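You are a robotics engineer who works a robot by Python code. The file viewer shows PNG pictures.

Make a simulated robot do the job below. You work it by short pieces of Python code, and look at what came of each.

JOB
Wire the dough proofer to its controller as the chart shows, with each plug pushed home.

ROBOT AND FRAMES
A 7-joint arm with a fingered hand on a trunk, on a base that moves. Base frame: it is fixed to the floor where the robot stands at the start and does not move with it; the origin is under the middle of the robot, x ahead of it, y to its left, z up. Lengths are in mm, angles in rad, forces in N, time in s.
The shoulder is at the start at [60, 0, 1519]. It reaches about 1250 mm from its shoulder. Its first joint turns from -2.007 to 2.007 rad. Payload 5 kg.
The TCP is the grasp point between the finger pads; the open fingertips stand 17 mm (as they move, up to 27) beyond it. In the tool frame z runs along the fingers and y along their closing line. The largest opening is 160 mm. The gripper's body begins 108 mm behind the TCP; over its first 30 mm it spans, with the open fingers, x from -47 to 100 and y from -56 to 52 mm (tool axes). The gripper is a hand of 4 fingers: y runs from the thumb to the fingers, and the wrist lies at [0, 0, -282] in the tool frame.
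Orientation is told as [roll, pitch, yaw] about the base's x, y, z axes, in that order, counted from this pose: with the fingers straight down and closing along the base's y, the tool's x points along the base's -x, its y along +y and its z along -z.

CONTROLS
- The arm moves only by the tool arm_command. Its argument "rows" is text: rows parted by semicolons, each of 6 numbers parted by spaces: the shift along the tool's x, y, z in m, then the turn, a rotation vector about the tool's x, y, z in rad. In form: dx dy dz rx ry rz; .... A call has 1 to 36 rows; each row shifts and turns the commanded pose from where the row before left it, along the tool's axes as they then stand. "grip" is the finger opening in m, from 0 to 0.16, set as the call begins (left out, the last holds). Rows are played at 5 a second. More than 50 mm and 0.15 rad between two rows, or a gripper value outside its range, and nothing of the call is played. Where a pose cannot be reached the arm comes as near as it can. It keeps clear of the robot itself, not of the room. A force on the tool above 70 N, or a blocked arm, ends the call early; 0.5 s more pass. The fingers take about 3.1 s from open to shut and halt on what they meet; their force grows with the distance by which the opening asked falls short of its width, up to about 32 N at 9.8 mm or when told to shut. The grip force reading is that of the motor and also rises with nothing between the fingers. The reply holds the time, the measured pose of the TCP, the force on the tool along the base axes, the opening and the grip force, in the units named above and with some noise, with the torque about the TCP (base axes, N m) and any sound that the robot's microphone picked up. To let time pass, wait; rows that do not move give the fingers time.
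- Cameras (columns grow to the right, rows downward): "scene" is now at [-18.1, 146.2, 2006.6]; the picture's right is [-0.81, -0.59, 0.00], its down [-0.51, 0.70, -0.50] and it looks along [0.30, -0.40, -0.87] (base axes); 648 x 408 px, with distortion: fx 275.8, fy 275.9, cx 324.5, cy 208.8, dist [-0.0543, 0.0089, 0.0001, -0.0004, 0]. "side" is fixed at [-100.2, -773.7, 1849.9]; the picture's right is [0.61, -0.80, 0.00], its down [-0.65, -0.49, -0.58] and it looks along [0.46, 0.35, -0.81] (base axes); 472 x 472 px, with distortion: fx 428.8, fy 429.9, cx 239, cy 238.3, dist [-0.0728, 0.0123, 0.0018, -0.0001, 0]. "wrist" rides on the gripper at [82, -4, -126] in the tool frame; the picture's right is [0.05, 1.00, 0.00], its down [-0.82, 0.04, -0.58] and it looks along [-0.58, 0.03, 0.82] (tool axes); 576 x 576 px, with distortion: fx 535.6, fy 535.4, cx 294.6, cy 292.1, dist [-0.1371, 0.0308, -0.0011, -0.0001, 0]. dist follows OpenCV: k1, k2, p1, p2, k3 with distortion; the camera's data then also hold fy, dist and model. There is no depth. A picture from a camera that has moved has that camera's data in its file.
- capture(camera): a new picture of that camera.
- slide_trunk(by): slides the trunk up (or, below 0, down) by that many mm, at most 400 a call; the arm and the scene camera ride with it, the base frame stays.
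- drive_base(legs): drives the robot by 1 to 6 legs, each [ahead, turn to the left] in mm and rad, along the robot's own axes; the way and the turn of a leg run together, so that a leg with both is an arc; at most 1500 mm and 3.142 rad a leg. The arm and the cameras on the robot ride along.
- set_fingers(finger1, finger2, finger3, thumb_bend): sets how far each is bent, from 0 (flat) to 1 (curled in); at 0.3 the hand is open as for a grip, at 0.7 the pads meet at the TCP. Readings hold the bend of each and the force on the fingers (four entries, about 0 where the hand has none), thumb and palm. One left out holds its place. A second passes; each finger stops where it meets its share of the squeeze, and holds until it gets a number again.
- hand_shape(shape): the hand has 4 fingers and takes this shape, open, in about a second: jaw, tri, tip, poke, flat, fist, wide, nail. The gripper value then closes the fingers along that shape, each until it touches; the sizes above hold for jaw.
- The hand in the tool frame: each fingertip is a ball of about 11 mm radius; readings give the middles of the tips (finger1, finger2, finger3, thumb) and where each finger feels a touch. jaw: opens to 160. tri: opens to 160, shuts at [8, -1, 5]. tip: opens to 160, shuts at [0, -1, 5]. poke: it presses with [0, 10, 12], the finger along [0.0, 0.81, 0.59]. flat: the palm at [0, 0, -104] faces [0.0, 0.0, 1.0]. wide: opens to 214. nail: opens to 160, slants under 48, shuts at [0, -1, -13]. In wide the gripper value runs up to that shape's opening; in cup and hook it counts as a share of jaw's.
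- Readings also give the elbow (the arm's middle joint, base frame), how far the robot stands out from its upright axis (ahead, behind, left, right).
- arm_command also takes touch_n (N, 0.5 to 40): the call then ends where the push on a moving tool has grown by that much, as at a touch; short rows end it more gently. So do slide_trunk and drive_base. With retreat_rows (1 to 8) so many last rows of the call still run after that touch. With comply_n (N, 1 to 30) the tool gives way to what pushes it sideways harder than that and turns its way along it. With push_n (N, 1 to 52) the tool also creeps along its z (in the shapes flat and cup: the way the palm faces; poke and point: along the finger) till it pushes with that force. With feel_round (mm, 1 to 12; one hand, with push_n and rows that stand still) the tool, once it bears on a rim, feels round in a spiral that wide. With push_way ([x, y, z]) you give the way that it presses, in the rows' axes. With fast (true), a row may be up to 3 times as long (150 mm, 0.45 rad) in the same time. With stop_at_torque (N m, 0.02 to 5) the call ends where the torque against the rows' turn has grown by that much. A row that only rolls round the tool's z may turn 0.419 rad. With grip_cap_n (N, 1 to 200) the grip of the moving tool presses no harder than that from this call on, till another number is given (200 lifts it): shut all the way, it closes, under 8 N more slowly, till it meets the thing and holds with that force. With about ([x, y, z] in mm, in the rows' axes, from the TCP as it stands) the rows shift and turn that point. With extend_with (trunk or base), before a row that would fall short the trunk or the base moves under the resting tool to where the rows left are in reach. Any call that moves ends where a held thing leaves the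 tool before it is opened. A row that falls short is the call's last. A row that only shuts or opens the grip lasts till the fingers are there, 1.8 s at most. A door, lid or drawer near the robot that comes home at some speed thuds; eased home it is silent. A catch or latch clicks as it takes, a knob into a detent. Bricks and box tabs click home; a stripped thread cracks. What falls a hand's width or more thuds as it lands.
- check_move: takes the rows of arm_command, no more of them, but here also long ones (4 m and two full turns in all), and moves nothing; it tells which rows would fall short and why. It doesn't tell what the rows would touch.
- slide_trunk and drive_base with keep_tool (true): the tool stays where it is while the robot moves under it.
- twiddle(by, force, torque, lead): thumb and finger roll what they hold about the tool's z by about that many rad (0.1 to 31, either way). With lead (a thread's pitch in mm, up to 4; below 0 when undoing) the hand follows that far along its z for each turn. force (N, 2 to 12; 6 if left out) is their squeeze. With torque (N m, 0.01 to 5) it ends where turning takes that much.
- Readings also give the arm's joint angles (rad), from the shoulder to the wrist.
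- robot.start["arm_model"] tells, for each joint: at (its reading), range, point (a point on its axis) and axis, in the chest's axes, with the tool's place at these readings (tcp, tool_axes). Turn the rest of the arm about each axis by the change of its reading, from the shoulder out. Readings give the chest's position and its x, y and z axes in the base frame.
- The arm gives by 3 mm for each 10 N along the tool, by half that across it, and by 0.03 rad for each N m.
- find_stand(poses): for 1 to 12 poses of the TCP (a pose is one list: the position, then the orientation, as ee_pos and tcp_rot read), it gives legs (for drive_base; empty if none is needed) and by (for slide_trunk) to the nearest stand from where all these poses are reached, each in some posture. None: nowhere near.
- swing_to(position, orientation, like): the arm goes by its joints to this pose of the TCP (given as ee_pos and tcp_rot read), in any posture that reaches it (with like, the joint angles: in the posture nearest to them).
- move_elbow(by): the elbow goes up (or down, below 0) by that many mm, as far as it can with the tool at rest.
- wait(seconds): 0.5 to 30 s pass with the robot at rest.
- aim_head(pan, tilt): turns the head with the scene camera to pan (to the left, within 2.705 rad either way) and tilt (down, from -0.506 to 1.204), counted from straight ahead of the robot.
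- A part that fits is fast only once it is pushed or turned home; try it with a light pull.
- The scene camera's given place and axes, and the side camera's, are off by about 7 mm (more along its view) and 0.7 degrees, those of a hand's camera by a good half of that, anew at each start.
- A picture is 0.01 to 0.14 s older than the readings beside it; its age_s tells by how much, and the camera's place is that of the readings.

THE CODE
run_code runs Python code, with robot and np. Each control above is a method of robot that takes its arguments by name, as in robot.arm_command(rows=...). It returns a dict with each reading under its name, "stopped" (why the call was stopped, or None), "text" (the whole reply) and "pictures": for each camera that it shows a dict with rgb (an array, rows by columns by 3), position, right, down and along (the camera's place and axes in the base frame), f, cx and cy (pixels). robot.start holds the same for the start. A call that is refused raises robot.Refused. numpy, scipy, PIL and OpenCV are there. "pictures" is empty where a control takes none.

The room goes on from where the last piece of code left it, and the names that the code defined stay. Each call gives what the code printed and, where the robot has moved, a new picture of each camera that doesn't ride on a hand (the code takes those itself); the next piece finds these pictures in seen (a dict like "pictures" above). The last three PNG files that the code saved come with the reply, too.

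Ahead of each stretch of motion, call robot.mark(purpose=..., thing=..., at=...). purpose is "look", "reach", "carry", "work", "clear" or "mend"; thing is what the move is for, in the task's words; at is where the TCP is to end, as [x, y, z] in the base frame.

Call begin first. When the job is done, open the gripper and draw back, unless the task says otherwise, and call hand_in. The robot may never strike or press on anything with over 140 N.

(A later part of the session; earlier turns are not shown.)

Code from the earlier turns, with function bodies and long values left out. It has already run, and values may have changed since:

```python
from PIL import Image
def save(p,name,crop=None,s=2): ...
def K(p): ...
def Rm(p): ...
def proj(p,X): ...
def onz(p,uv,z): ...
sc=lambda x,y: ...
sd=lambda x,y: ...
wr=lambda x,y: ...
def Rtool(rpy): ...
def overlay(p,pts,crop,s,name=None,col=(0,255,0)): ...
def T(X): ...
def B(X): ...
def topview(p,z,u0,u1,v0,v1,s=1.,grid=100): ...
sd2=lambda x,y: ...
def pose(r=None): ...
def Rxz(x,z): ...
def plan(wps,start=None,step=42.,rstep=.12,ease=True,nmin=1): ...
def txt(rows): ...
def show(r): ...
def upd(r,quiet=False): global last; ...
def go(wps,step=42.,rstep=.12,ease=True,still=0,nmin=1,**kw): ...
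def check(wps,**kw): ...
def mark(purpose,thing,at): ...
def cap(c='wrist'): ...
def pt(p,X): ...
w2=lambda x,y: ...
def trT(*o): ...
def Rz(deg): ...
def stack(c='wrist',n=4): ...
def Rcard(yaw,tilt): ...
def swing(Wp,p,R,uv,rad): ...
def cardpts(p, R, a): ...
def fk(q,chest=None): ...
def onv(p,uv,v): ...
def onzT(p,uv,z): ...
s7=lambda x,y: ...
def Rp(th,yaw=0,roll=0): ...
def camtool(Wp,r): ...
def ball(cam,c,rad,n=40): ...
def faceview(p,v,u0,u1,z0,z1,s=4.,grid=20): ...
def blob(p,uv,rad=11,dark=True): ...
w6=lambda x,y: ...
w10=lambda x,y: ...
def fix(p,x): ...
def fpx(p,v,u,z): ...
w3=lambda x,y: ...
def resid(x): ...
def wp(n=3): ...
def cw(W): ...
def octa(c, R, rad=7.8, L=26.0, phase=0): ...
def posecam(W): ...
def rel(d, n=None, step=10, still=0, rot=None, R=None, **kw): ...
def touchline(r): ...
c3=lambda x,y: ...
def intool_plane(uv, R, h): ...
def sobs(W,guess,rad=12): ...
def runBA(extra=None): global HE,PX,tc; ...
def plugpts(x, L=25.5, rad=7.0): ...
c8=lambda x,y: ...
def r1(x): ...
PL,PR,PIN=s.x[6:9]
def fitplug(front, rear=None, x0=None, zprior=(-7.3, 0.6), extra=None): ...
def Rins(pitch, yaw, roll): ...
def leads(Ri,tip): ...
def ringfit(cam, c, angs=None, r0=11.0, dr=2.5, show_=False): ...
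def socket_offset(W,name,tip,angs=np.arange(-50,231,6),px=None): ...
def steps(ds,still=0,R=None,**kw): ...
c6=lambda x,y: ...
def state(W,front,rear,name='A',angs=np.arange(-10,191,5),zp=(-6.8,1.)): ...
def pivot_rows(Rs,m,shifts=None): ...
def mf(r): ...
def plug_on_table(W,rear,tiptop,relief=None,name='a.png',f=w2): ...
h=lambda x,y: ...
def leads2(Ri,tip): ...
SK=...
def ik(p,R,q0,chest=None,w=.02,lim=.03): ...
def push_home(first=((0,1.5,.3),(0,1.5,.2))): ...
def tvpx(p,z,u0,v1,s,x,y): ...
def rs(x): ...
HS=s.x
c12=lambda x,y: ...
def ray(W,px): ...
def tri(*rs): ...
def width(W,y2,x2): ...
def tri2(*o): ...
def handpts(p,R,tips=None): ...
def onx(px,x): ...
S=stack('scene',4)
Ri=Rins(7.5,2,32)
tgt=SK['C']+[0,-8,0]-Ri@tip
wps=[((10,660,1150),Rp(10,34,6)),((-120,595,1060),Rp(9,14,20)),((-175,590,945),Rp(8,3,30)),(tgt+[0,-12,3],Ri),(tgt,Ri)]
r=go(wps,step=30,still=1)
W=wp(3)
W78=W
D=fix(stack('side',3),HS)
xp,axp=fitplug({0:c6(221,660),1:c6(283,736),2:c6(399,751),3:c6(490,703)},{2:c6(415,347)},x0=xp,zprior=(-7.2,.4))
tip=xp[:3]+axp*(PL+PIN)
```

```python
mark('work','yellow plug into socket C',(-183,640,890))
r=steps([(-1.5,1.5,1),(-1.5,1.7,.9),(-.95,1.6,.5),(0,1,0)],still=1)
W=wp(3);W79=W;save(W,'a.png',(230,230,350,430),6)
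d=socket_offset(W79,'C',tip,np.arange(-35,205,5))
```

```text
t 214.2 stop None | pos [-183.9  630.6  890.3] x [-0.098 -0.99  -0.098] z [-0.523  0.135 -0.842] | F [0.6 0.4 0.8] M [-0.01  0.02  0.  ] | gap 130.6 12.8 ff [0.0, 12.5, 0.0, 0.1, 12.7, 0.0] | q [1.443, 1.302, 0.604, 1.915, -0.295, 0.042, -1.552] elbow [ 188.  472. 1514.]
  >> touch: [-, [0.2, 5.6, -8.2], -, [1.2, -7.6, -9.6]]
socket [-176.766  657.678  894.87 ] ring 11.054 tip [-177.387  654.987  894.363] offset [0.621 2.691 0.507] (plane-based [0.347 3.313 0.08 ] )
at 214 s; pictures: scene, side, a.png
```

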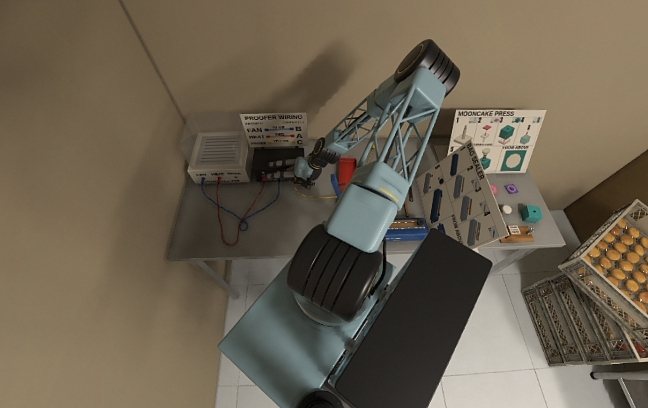

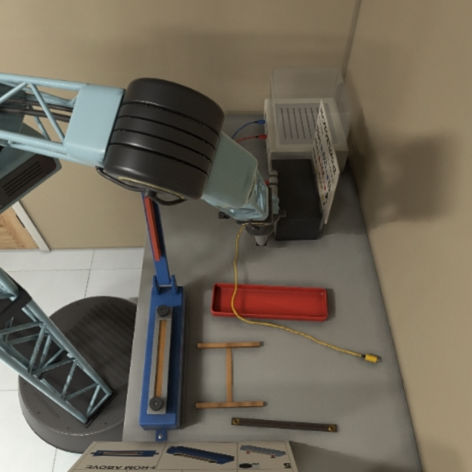

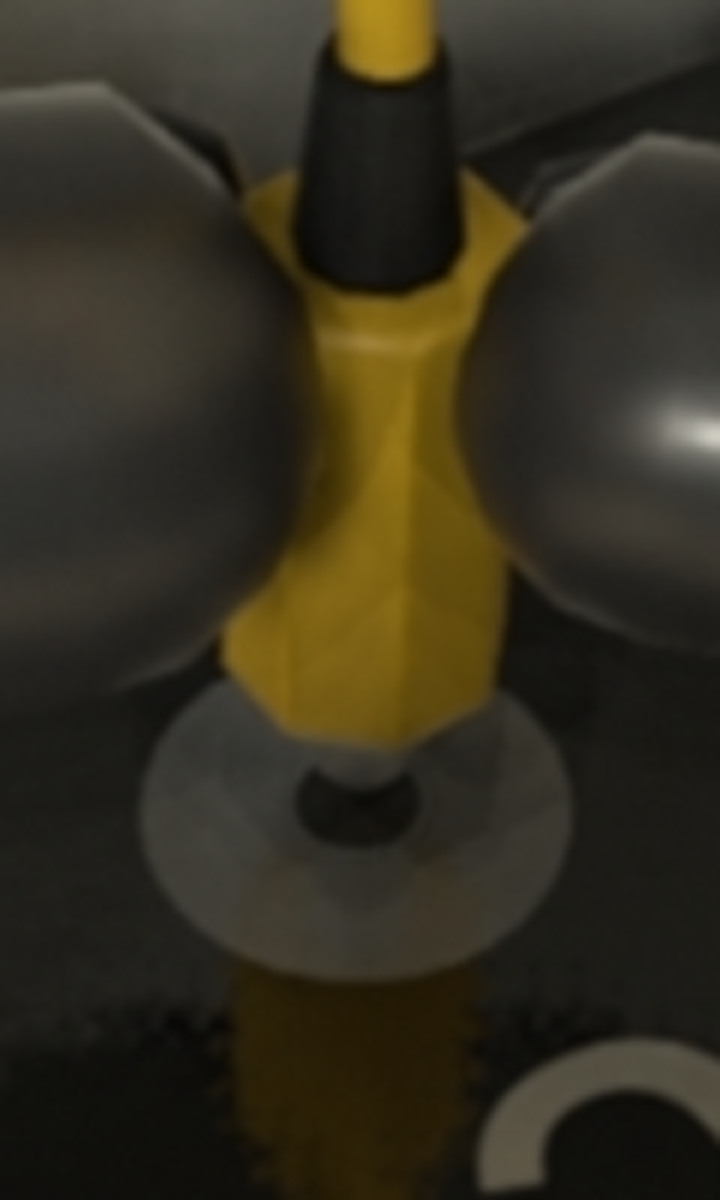

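```python
r=steps([(.3,1.2,.15),(.2,1.2,.15)]+[(0,1.2,0)]*5,touch_n=3.5)
W=wp(3);W80=W;save(W,'a.png',(230,230,350,430),6)
d=socket_offset(W80,'C',tip,np.arange(-10,191,5))
```

```text
t 216.0 stop stopped in row 6: the force on the tool changed by as much as was asked; the commanded pose now lies on the row's line, as far along as the tool got | pos [-183.   634.8  890.6] x [-0.1   -0.99  -0.099] z [-0.522  0.137 -0.842] | F [-0.6 -1.2  0.3] M [ 0.02 -0.01 -0.02] | gap 130.7 13.3 ff [0.1, 12.8, 0.1, 0.0, 13.2, 0.1] | q [1.443, 1.304, 0.606, 1.906, -0.297, 0.049, -1.55] elbow [ 186.  471. 1511.]
  >> touch: [-, [-1.1, 4.3, -7.5], -, [0.2, -8.4, -8.9]]
socket [-176.839  659.403  893.849] ring 10.901 tip [-177.176  661.006  894.052] offset [ 0.337 -1.604 -0.203] (plane-based [ 0.841 -2.706  0.585] )
at 216 s; pictures: scene, side, a.png
```

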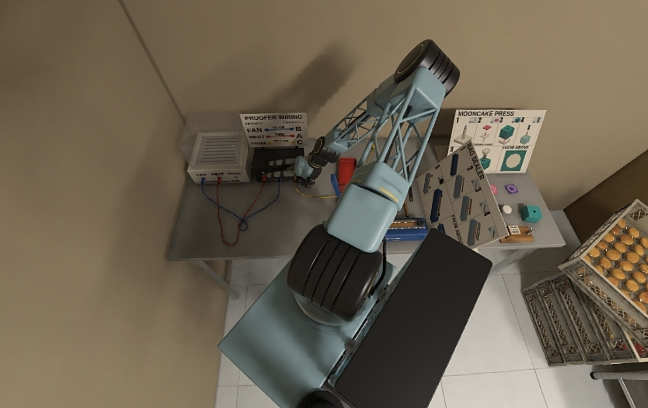

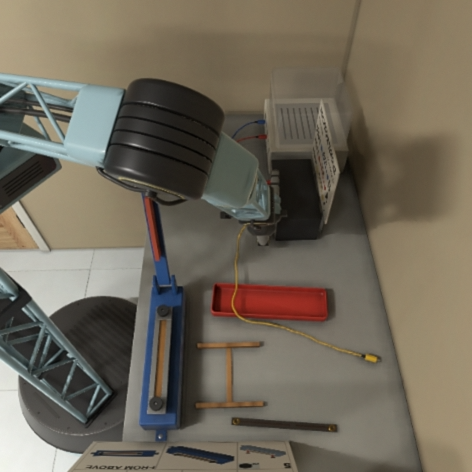

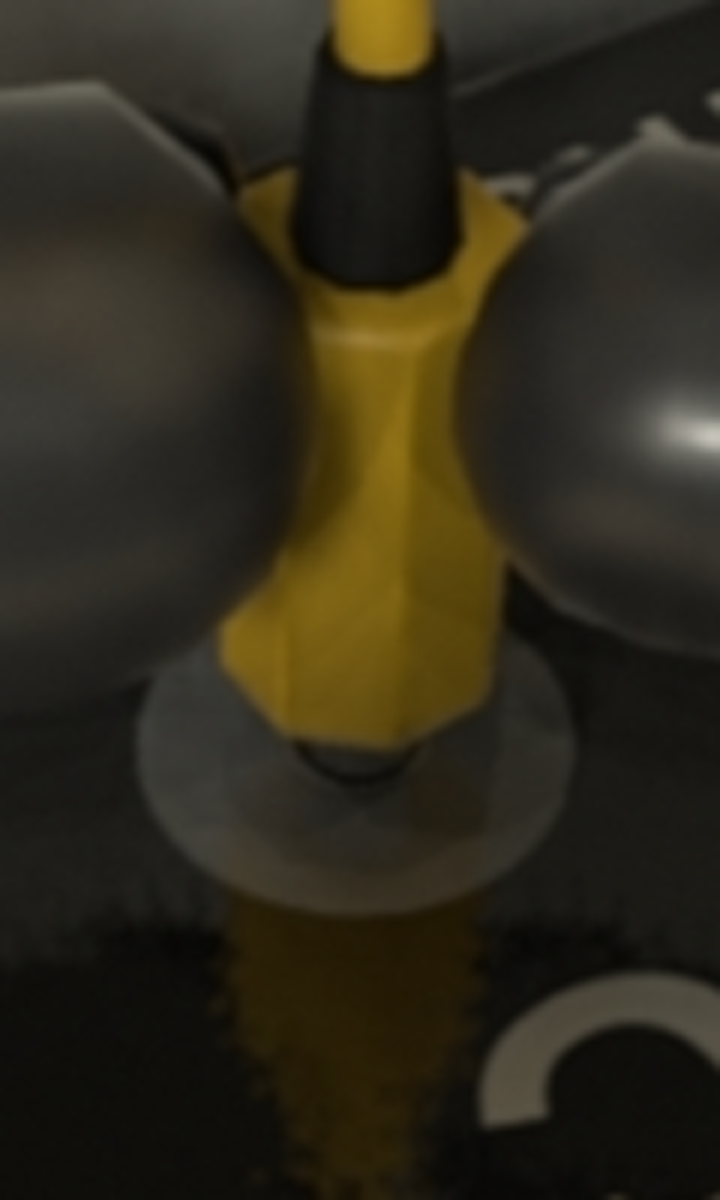

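```python
snap=push_home(first=((0,1.5,.1),(0,1.5,0)));print(snap)
```

```text
t 218.5 stop None | pos [-183.   642.3  890.2] x [-0.099 -0.991 -0.095] z [-0.524  0.133 -0.841] | F [  0.6 -13.6   1.4] M [ 0.04 -0.02 -0.02] | gap 131.3 15.6 ff [0.0, 14.6, 0.1, 0.0, 16.1, 0.1] | q [1.44, 1.309, 0.613, 1.88, -0.297, 0.075, -1.546] elbow [ 185.  473. 1508.]
  >> touch: [-, [-2.4, 4.3, -6.1], -, [-1.2, -8.0, -7.5]]
  >> heard: snap
mean [  1.1 -13.9   1. ]
t 220.2 stop None | pos [-182.7  641.1  890.9] x [-0.1  -0.99 -0.1 ] z [-0.522  0.138 -0.842] | F [-1.1  6.9 -0.5] M [0.   0.   0.07] | gap 131.4 13.3 ff [0.0, 12.9, 0.0, 0.0, 12.5, 0.1] | q [1.44, 1.306, 0.611, 1.89, -0.3, 0.061, -1.546] elbow [ 186.  472. 1516.]
  >> touch: [-, [-3.1, 4.4, -5.4], -, [-2.0, -7.6, -7.0]]
pull mean [-0.4  7.  -0.6]
True
at 220 s; pictures: scene, side, a.png
```

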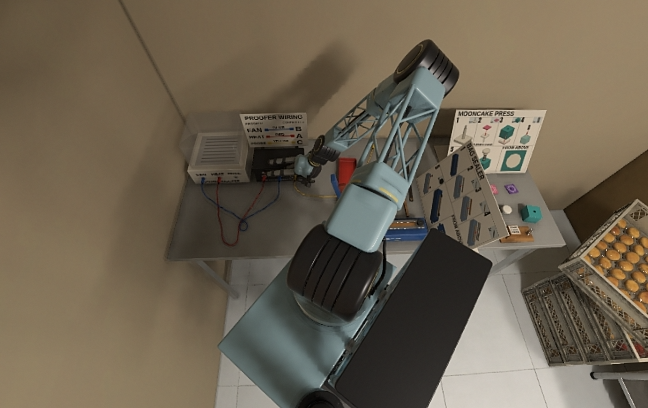

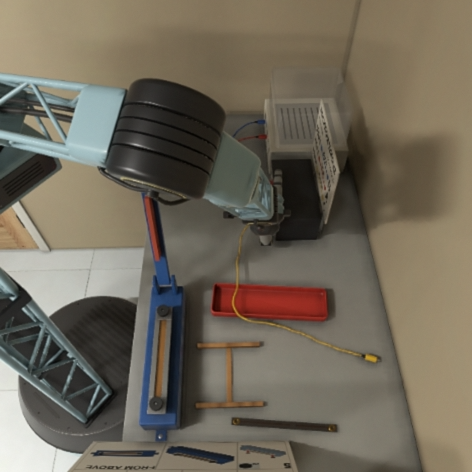

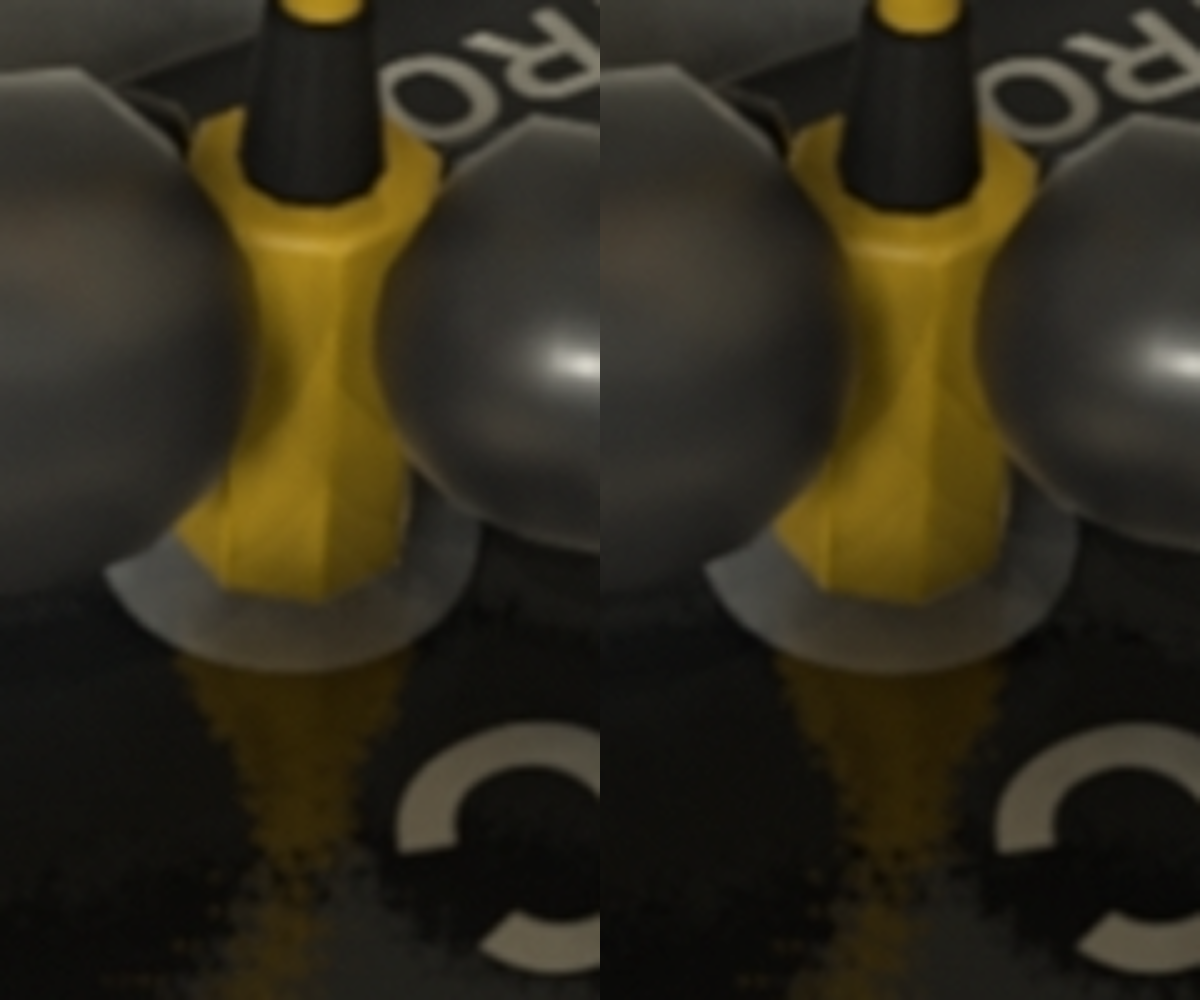

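```python
p,R=pose()
mark('clear','yellow plug in socket C',p-R[:,2]*55+[0,-22,0])
steps([(0,2.2,0)],grip=0.022,still=2)
p,R=pose()
mark('reach','second yellow plug',(217,855,850))
wps=[(p-R[:,2]*24+[0,-2,0],R),(p-R[:,2]*60+[0,-20,0],R),((-40,630,1000),Rp(10,-4,18)),((125,765,975),Rp(10,-10,5)),((205,840,915),Rp(10,-13,0)),((215,850,884),Rp(10,-13,0))]
check(wps)
r=go(wps,step=36,still=1)
W=wp(3);W81=W;save(W,'a.png',None,2);print(r['fingertips'])
```

```text
t 221.3 stop None | pos [-182.4  640.9  890.8] x [-0.1   -0.99  -0.098] z [-0.523  0.136 -0.842] | F [ 0.3 -0.1 -0.1] M [-0.01  0.02 -0.03] | gap 18.5 0.0 ff [0.1, 0.1, 0.0, 0.1, 0.1, 0.1] | q [1.442, 1.306, 0.611, 1.89, -0.3, 0.063, -1.545] elbow [ 189.  471. 1512.]
16 every row is in reach
fingertips at the last pose, as now bent (base frame): [[462.0, -713.0, 895.0], [380.0, -786.0, 896.0], [488.0, -766.0, 905.0], [341.0, -805.0, 898.0]]
t 225.5 stop None | pos [215.5 849.1 885. ] x [-0.224 -0.959 -0.173] z [ 0.042  0.168 -0.985] | F [-0.2  0.8 -0.5] M [ 0.01  0.   -0.04] | gap 21.2 0.0 ff [0.0, 0.0, 0.1, 0.0, 0.0, 0.0] | q [1.312, 1.311, 0.178, 1.196, -0.323, 0.483, -1.45] elbow [ 145.  494. 1502.]
[[29.9, 125.1, -14.8], [0.2, 22.4, -11.9], [-29.9, 125.0, -15.1], [0.0, -24.2, -14.1]]
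at 225 s; pictures: scene, side, a.png
```

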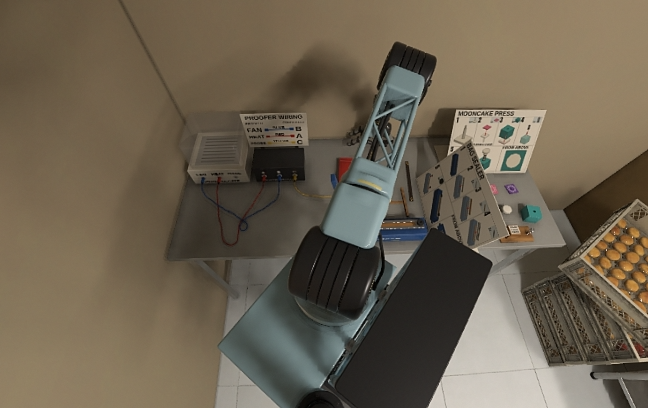

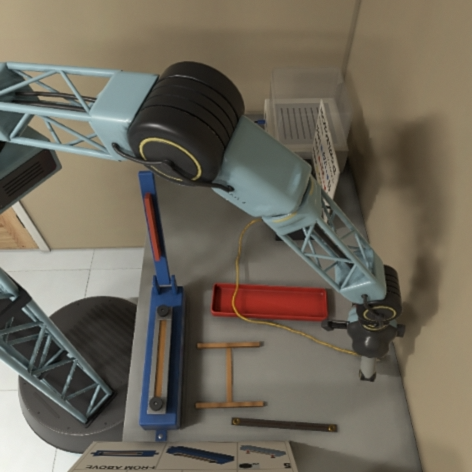

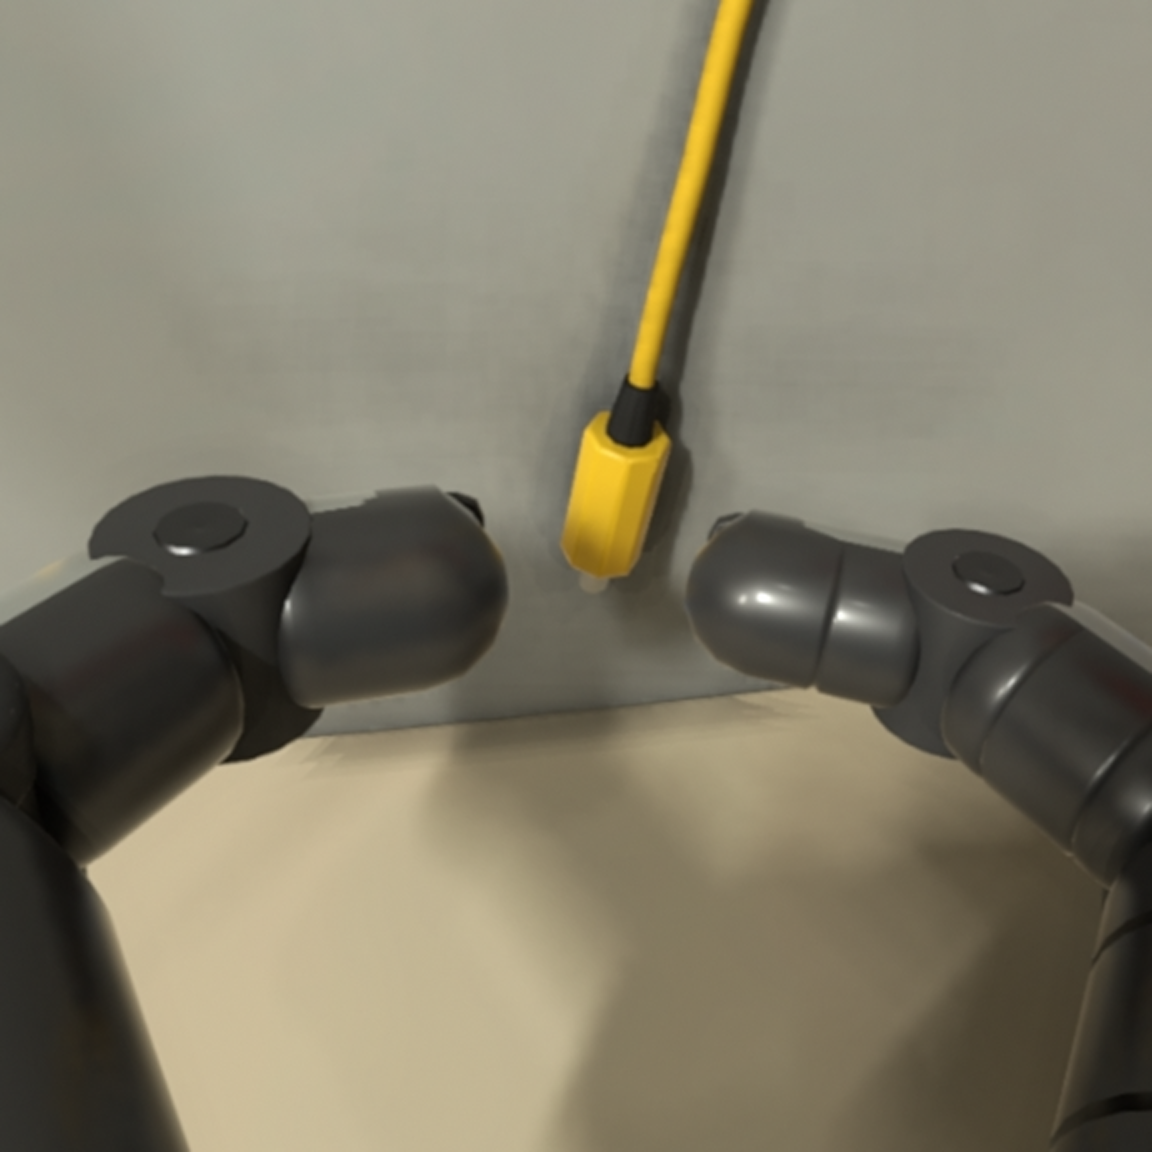

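```python
a,hd=plug_on_table(W81,(629,434),(591,591),(643,382),name='b.png')
y=hd+5;Rk=Rp(10,y,0);h=np.array([-np.sin(np.radians(hd)),np.cos(np.radians(hd)),0])
t=a+h*6.3+Rk[:,1]*1.3;t[2]=850;print(t,y,handpts(t,Rk))
p,R=posecam(W81);off=pose()[0]-p
r=go([(t+off+[0,0,8],Rk)],step=7)
p,R=pose();d=t-p
r=steps([(d[0]*.4,d[1]*.4,-3),(d[0]*.3,d[1]*.3,-2.5)]+[(0,0,-1.3)]*4,touch_n=4)
W=wp(2);W82=W;save(W,'a.png',None,2);print(r['fingertips'],posecam(W)[0])
```

```text
rear [210.765 852.49  857.   ] tip [222.488 884.36  859.4  ] len 34.0 heading -20.3
[211.699 858.741 850.   ] -15.319187790902507 {'f1': [83.0, 861.0, 860.0, 11], 'f3': [98.0, 918.0, 870.0, 11], 'f3b': [135.0, 900.0, 910.0, 11], 'f3m': [181.0, 879.0, 957.0, 12], 'f2': [191.0, 862.0, 862.0, 11], 'th': [234.0, 850.0, 864.0, 11], 'thk': [279.0, 832.0, 894.0, 16], 'palmL': [169.0, 898.0, 968.0, 0], 'palmR': [273.0, 870.0, 968.0, 0], 'palm2': [271.0, 863.0, 1023.0, 0], 'wrist': [199.0, 812.0, 1128.0, 70]}
t 227.1 stop None | pos [211.8 857.9 855.9] x [-0.256 -0.952 -0.17 ] z [ 0.048  0.163 -0.985] | F [-0.  -0.9  0. ] M [ 0.02 -0.    0.06] | gap 21.2 0.0 ff [0.1, 0.1, 0.1, 0.1, 0.0, 0.0] | q [1.29, 1.374, 0.168, 1.119, -0.312, 0.499, -1.419] elbow [ 140.  499. 1471.]
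t 228.8 stop stopped in row 6: the force on the tool changed by as much as was asked; the commanded pose now lies on the row's line, as far along as the tool got | pos [211.3 859.2 849.6] x [-0.257 -0.951 -0.17 ] z [ 0.043  0.165 -0.985] | F [-0.1  0.1  2. ] M [-0.02  0.1   0.01] | gap 22.5 0.1 ff [0.8, 0.8, 0.0, 0.0, 0.0, 0.0] | q [1.293, 1.389, 0.171, 1.103, -0.312, 0.499, -1.424] elbow [ 137.  500. 1461.]
  >> touch: [[32.4, 124.6, -6.3], [5.8, 15.5, -0.8], -, -]
[[29.9, 125.1, -14.8], [0.2, 22.4, -11.9], [-29.9, 125.0, -15.1], [0.0, -24.2, -14.1]] [212.9   859.96  849.219]
at 229 s; pictures: scene, side, b.png, a.png
```

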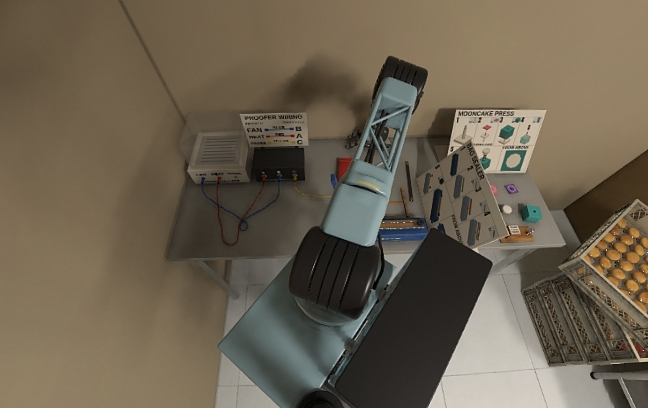

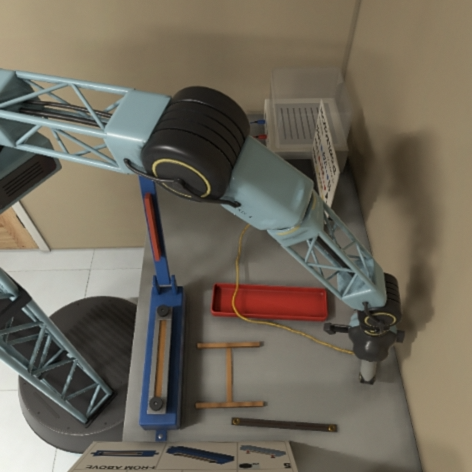

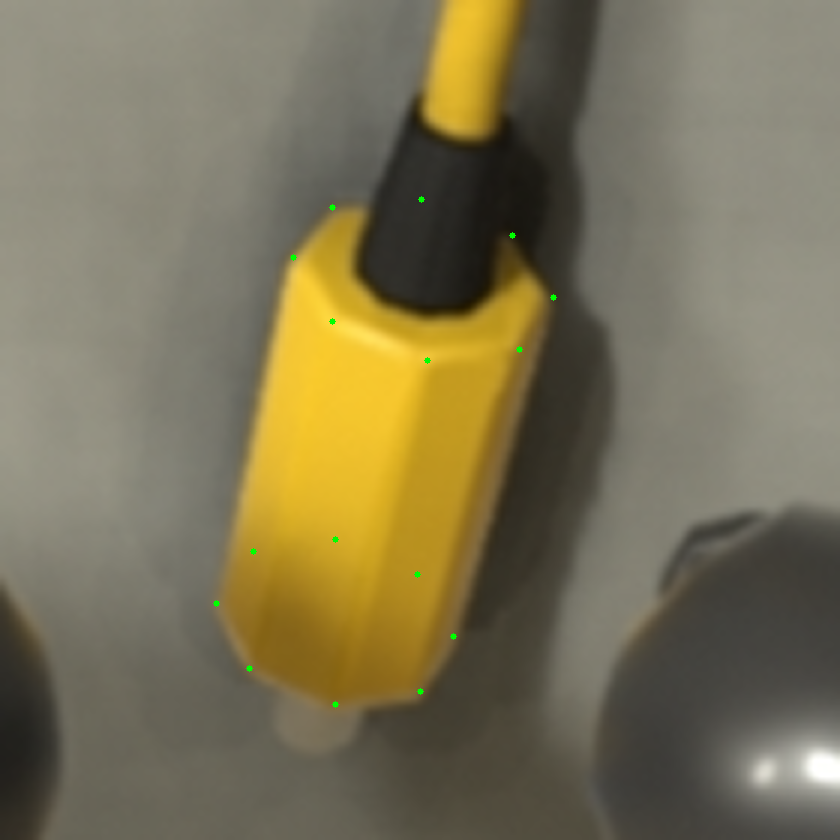

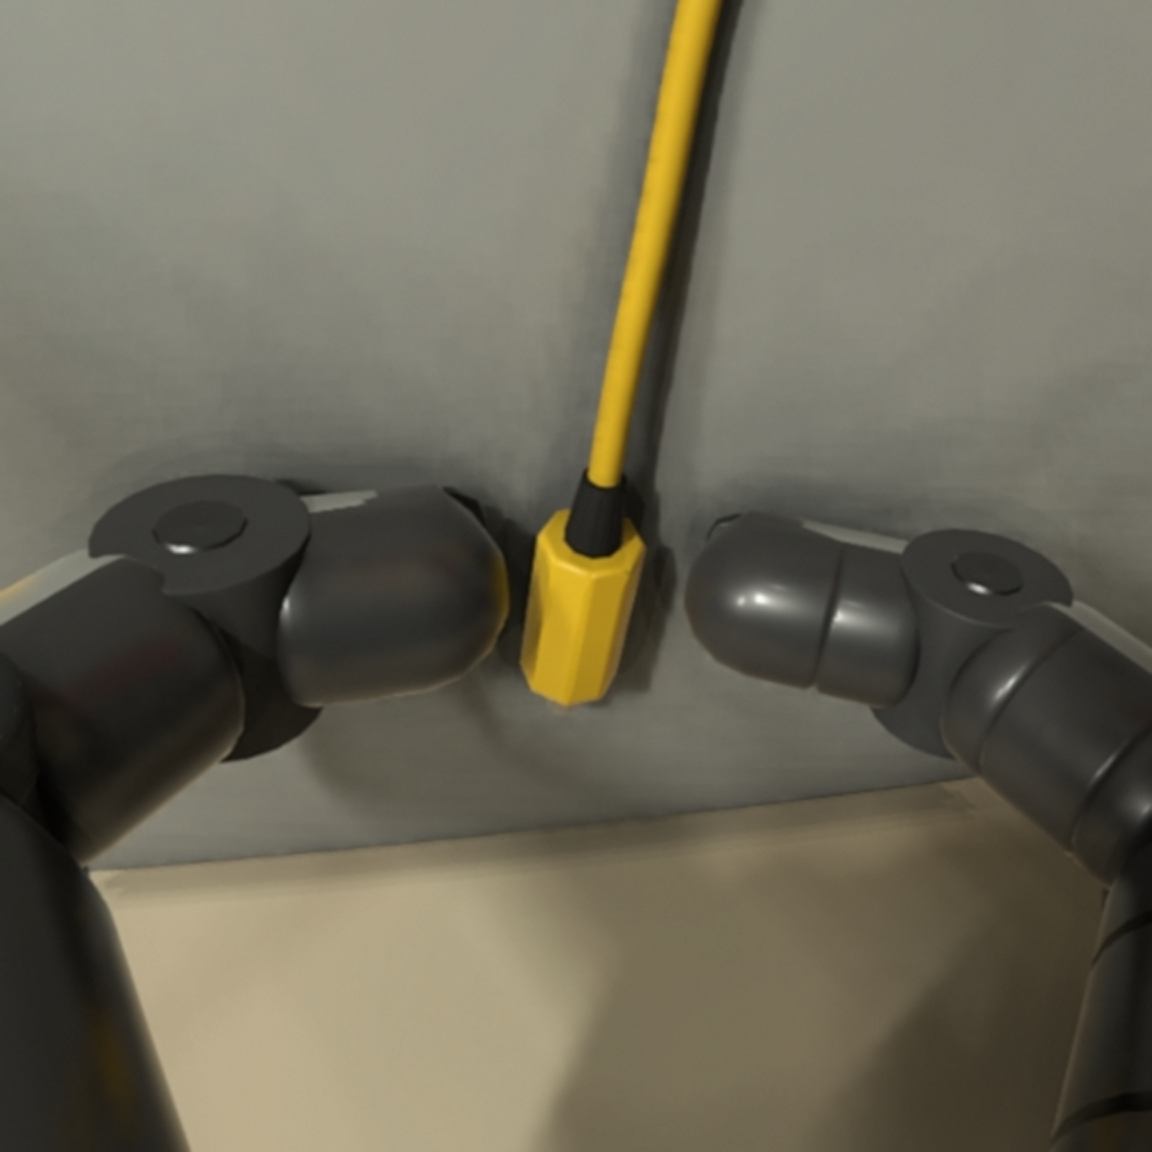

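```python
r=upd(robot.arm_command(rows=txt(np.zeros((5,6))),grip=0.0,grip_cap_n=6,push_n=5));print(r['fingertips'])
W83=wp(1)
mark('carry','yellow lead, second plug to socket PROBE',(-451,625,889))
r=steps([(0,-1,6),(0,-3,8),(-1,-5,10),(-2,-6,12),(-3,-7,12)],grip_cap_n=32,still=1);print(r['fingertips'])
W84=wp();print(posecam(W84)[0]);save(W83,'a.png',(230,230,350,410),6);save(W84,'b.png',(230,230,350,410),6)
```

```text
t 231.5 stop None | pos [208.4 861.6 852. ] x [-0.261 -0.95  -0.172] z [ 0.024  0.172 -0.985] | F [-2.8  0.   6.5] M [0.15 0.74 0.06] | gap 8.8 5.5 ff [4.1, 4.1, 2.8, 0.0, 4.4, 0.0] | q [1.307, 1.389, 0.192, 1.103, -0.307, 0.501, -1.442] elbow [ 144.  499. 1462.]
  >> touch: [[32.6, 118.6, -1.6], [1.8, 5.0, -9.0], [-29.2, 103.5, 9.4], [-0.1, -8.1, -9.5]]
[[29.7, 118.6, -9.5], [0.1, 13.2, -12.0], [-30.4, 103.9, -0.3], [-0.4, -18.2, -13.5]]
t 233.2 stop None | pos [205.2 837.8 895.4] x [-0.259 -0.95  -0.173] z [ 0.044  0.167 -0.985] | F [ 0.7 -0.2 -0.6] M [-0.05  0.02  0.02] | gap 4.5 14.0 ff [0.0, 13.0, 0.0, 0.0, 13.4, 0.0] | q [1.297, 1.271, 0.161, 1.264, -0.312, 0.456, -1.401] elbow [ 139.  491. 1521.]
  >> touch: [-, [-1.1, 4.3, -5.1], -, [-2.1, -7.7, -6.8]]
[[30.6, 95.5, 3.7], [0.0, 12.0, -11.3], [-30.1, 93.3, 5.8], [-0.3, -17.3, -13.7]]
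[206.916 836.762 895.337]
at 233 s; pictures: scene, side, a.png, b.png
```

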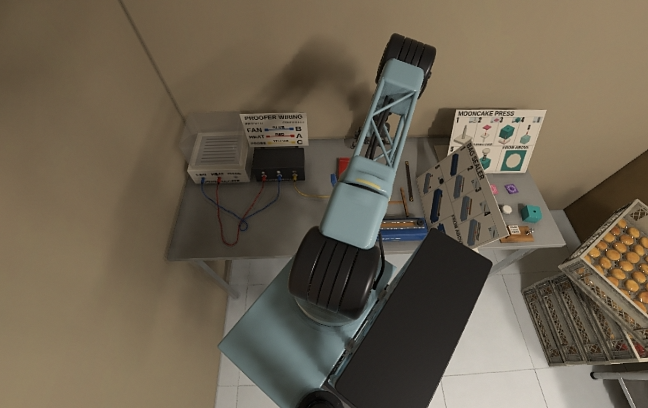

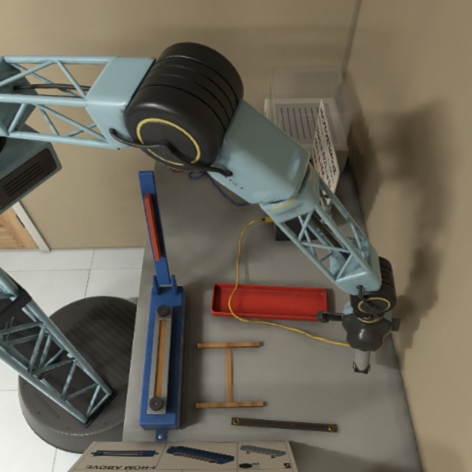

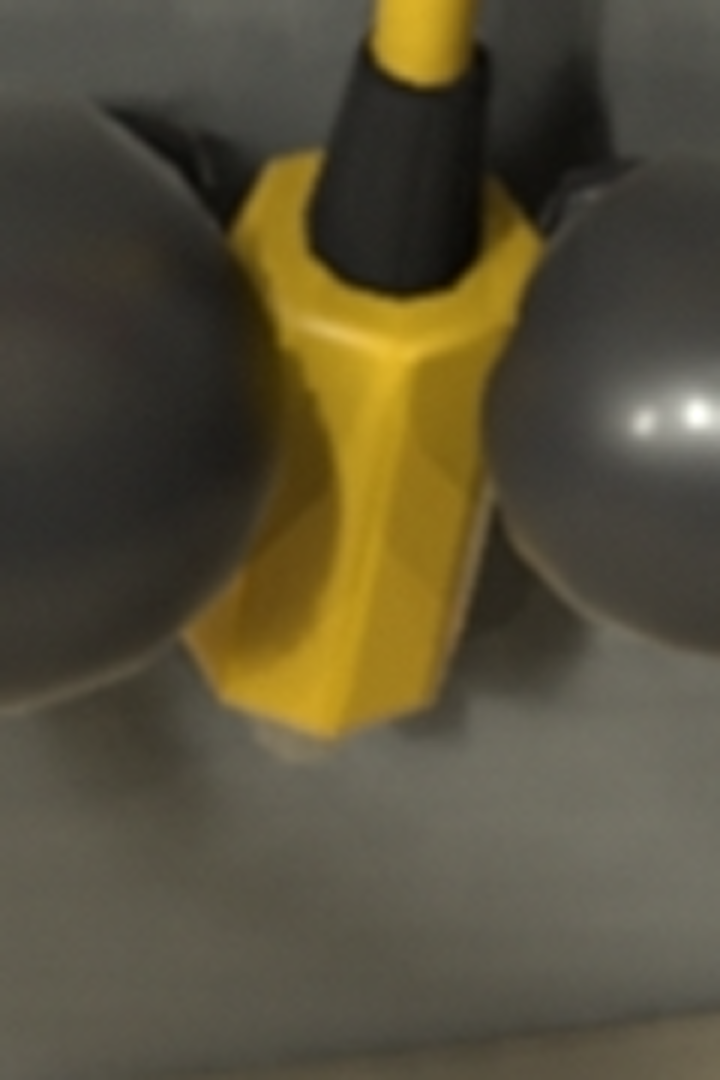

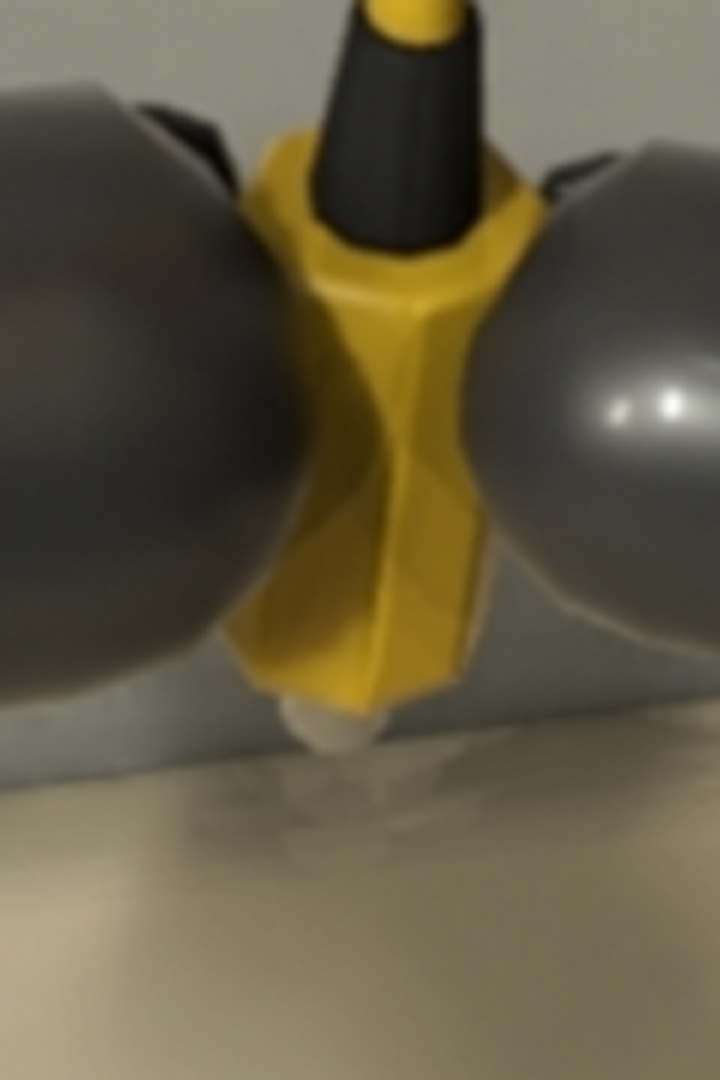

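```python
xp,axp=fitplug({1:c6(252,688),2:c6(365,716),3:c6(461,680)},{2:c6(417,312)},x0=[6,0,-7.5,.13,0,-.1],zprior=(-7.2,.4))
tip=xp[:3]+axp*(PL+PIN)
Ri=Rins(9,-2.3,32);leads2(Ri,tip)
tgt=SK['PROBE']+[0,-38,0]-Ri@tip;print(tgt)
wps=[((188,800,1010),Rp(10,-14,0)),((110,735,1135),Rp(10,-10,0)),((-20,670,1160),Rp(10,-6,3)),((-200,595,1115),Rp(10,-2,12)),((-385,572,995),Rp(9,1,25)),(tgt+[6,-10,22],Ri),(tgt,Ri)]
check(wps)
r=go(wps,step=32,grip=0.0,grip_cap_n=32)
r=upd(robot.set_fingers(finger1=0.0,finger3=0.0));print(r['fingertips'])
W=wp(3);W85=W;save(W,'a.png',(230,230,350,430),6);save(W,'c.png',None,2)
D=fix(stack('side',3),HS);save(D,'b.png',(120,90,420,400),3.5)
```

```text
rear [ 7.86  -0.711 -8.232] pitch/yaw/roll [ 7.786 -2.145 -8.375] tip [-26.056  -1.993  -3.595] cost 0.4 sd [0.365 0.217 0.471 0.01  0.007 0.024]
f3 tip    side  -102  beyond face  15.0  height   78
f3        side   -46  beyond face  10.4  height   90
f3        side   -13  beyond face   7.7  height   97
mcp       side    21  beyond face   6.6  height  103
palm      side    39  beyond face  10.6  height  106
palm      side    73  beyond face  12.2  height   85
palm      side    76  beyond face   8.4  height  127
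thumb ip  side    39  beyond face  -5.6  height  -10
thumb mcp side    78  beyond face  -7.3  height   -1
[-452.536  595.468  888.222]
26 every row is in reach
fingertips at the last pose, as now bent (base frame): [[773.0, -102.0, 931.0], [728.0, -177.0, 905.0], [807.0, -151.0, 939.0], [709.0, -194.0, 892.0]]
t 240.4 stop None | pos [-453.1  596.5  889. ] x [-0.047 -0.987 -0.154] z [-0.525  0.156 -0.837] | F [ 0.4 -0.7  0.2] M [-0.01 -0.02 -0.04] | gap 4.1 14.2 ff [0.0, 15.1, 0.0, 0.0, 15.6, 0.0] | q [0.843, 1.253, 0.485, 1.859, -0.281, -0.209, -1.133] elbow [ -90.  521. 1534.]
  >> touch: [-, [-1.5, 4.1, -5.2], -, [-1.9, -7.8, -5.9]]
t 241.4 stop None | pos [-453.2  596.6  889.2] x [-0.047 -0.987 -0.154] z [-0.525  0.156 -0.837] | F [ 1.2 -0.3  0. ] M [-0.01  0.02  0.01] | gap 129.7 12.7 ff [0.0, 12.6, 0.0, 0.0, 12.8, 0.0] | q [0.843, 1.253, 0.485, 1.861, -0.281, -0.211, -1.133] elbow [ -90.  522. 1536.]
  >> touch: [-, [-0.5, 4.8, -6.2], -, [-0.5, -7.9, -6.9]]
[[30.4, 125.4, -14.5], [-0.1, 12.2, -10.7], [-29.6, 124.3, -14.9], [0.0, -17.8, -14.0]]
at 241 s; pictures: scene, side, a.png, c.png, b.png
```

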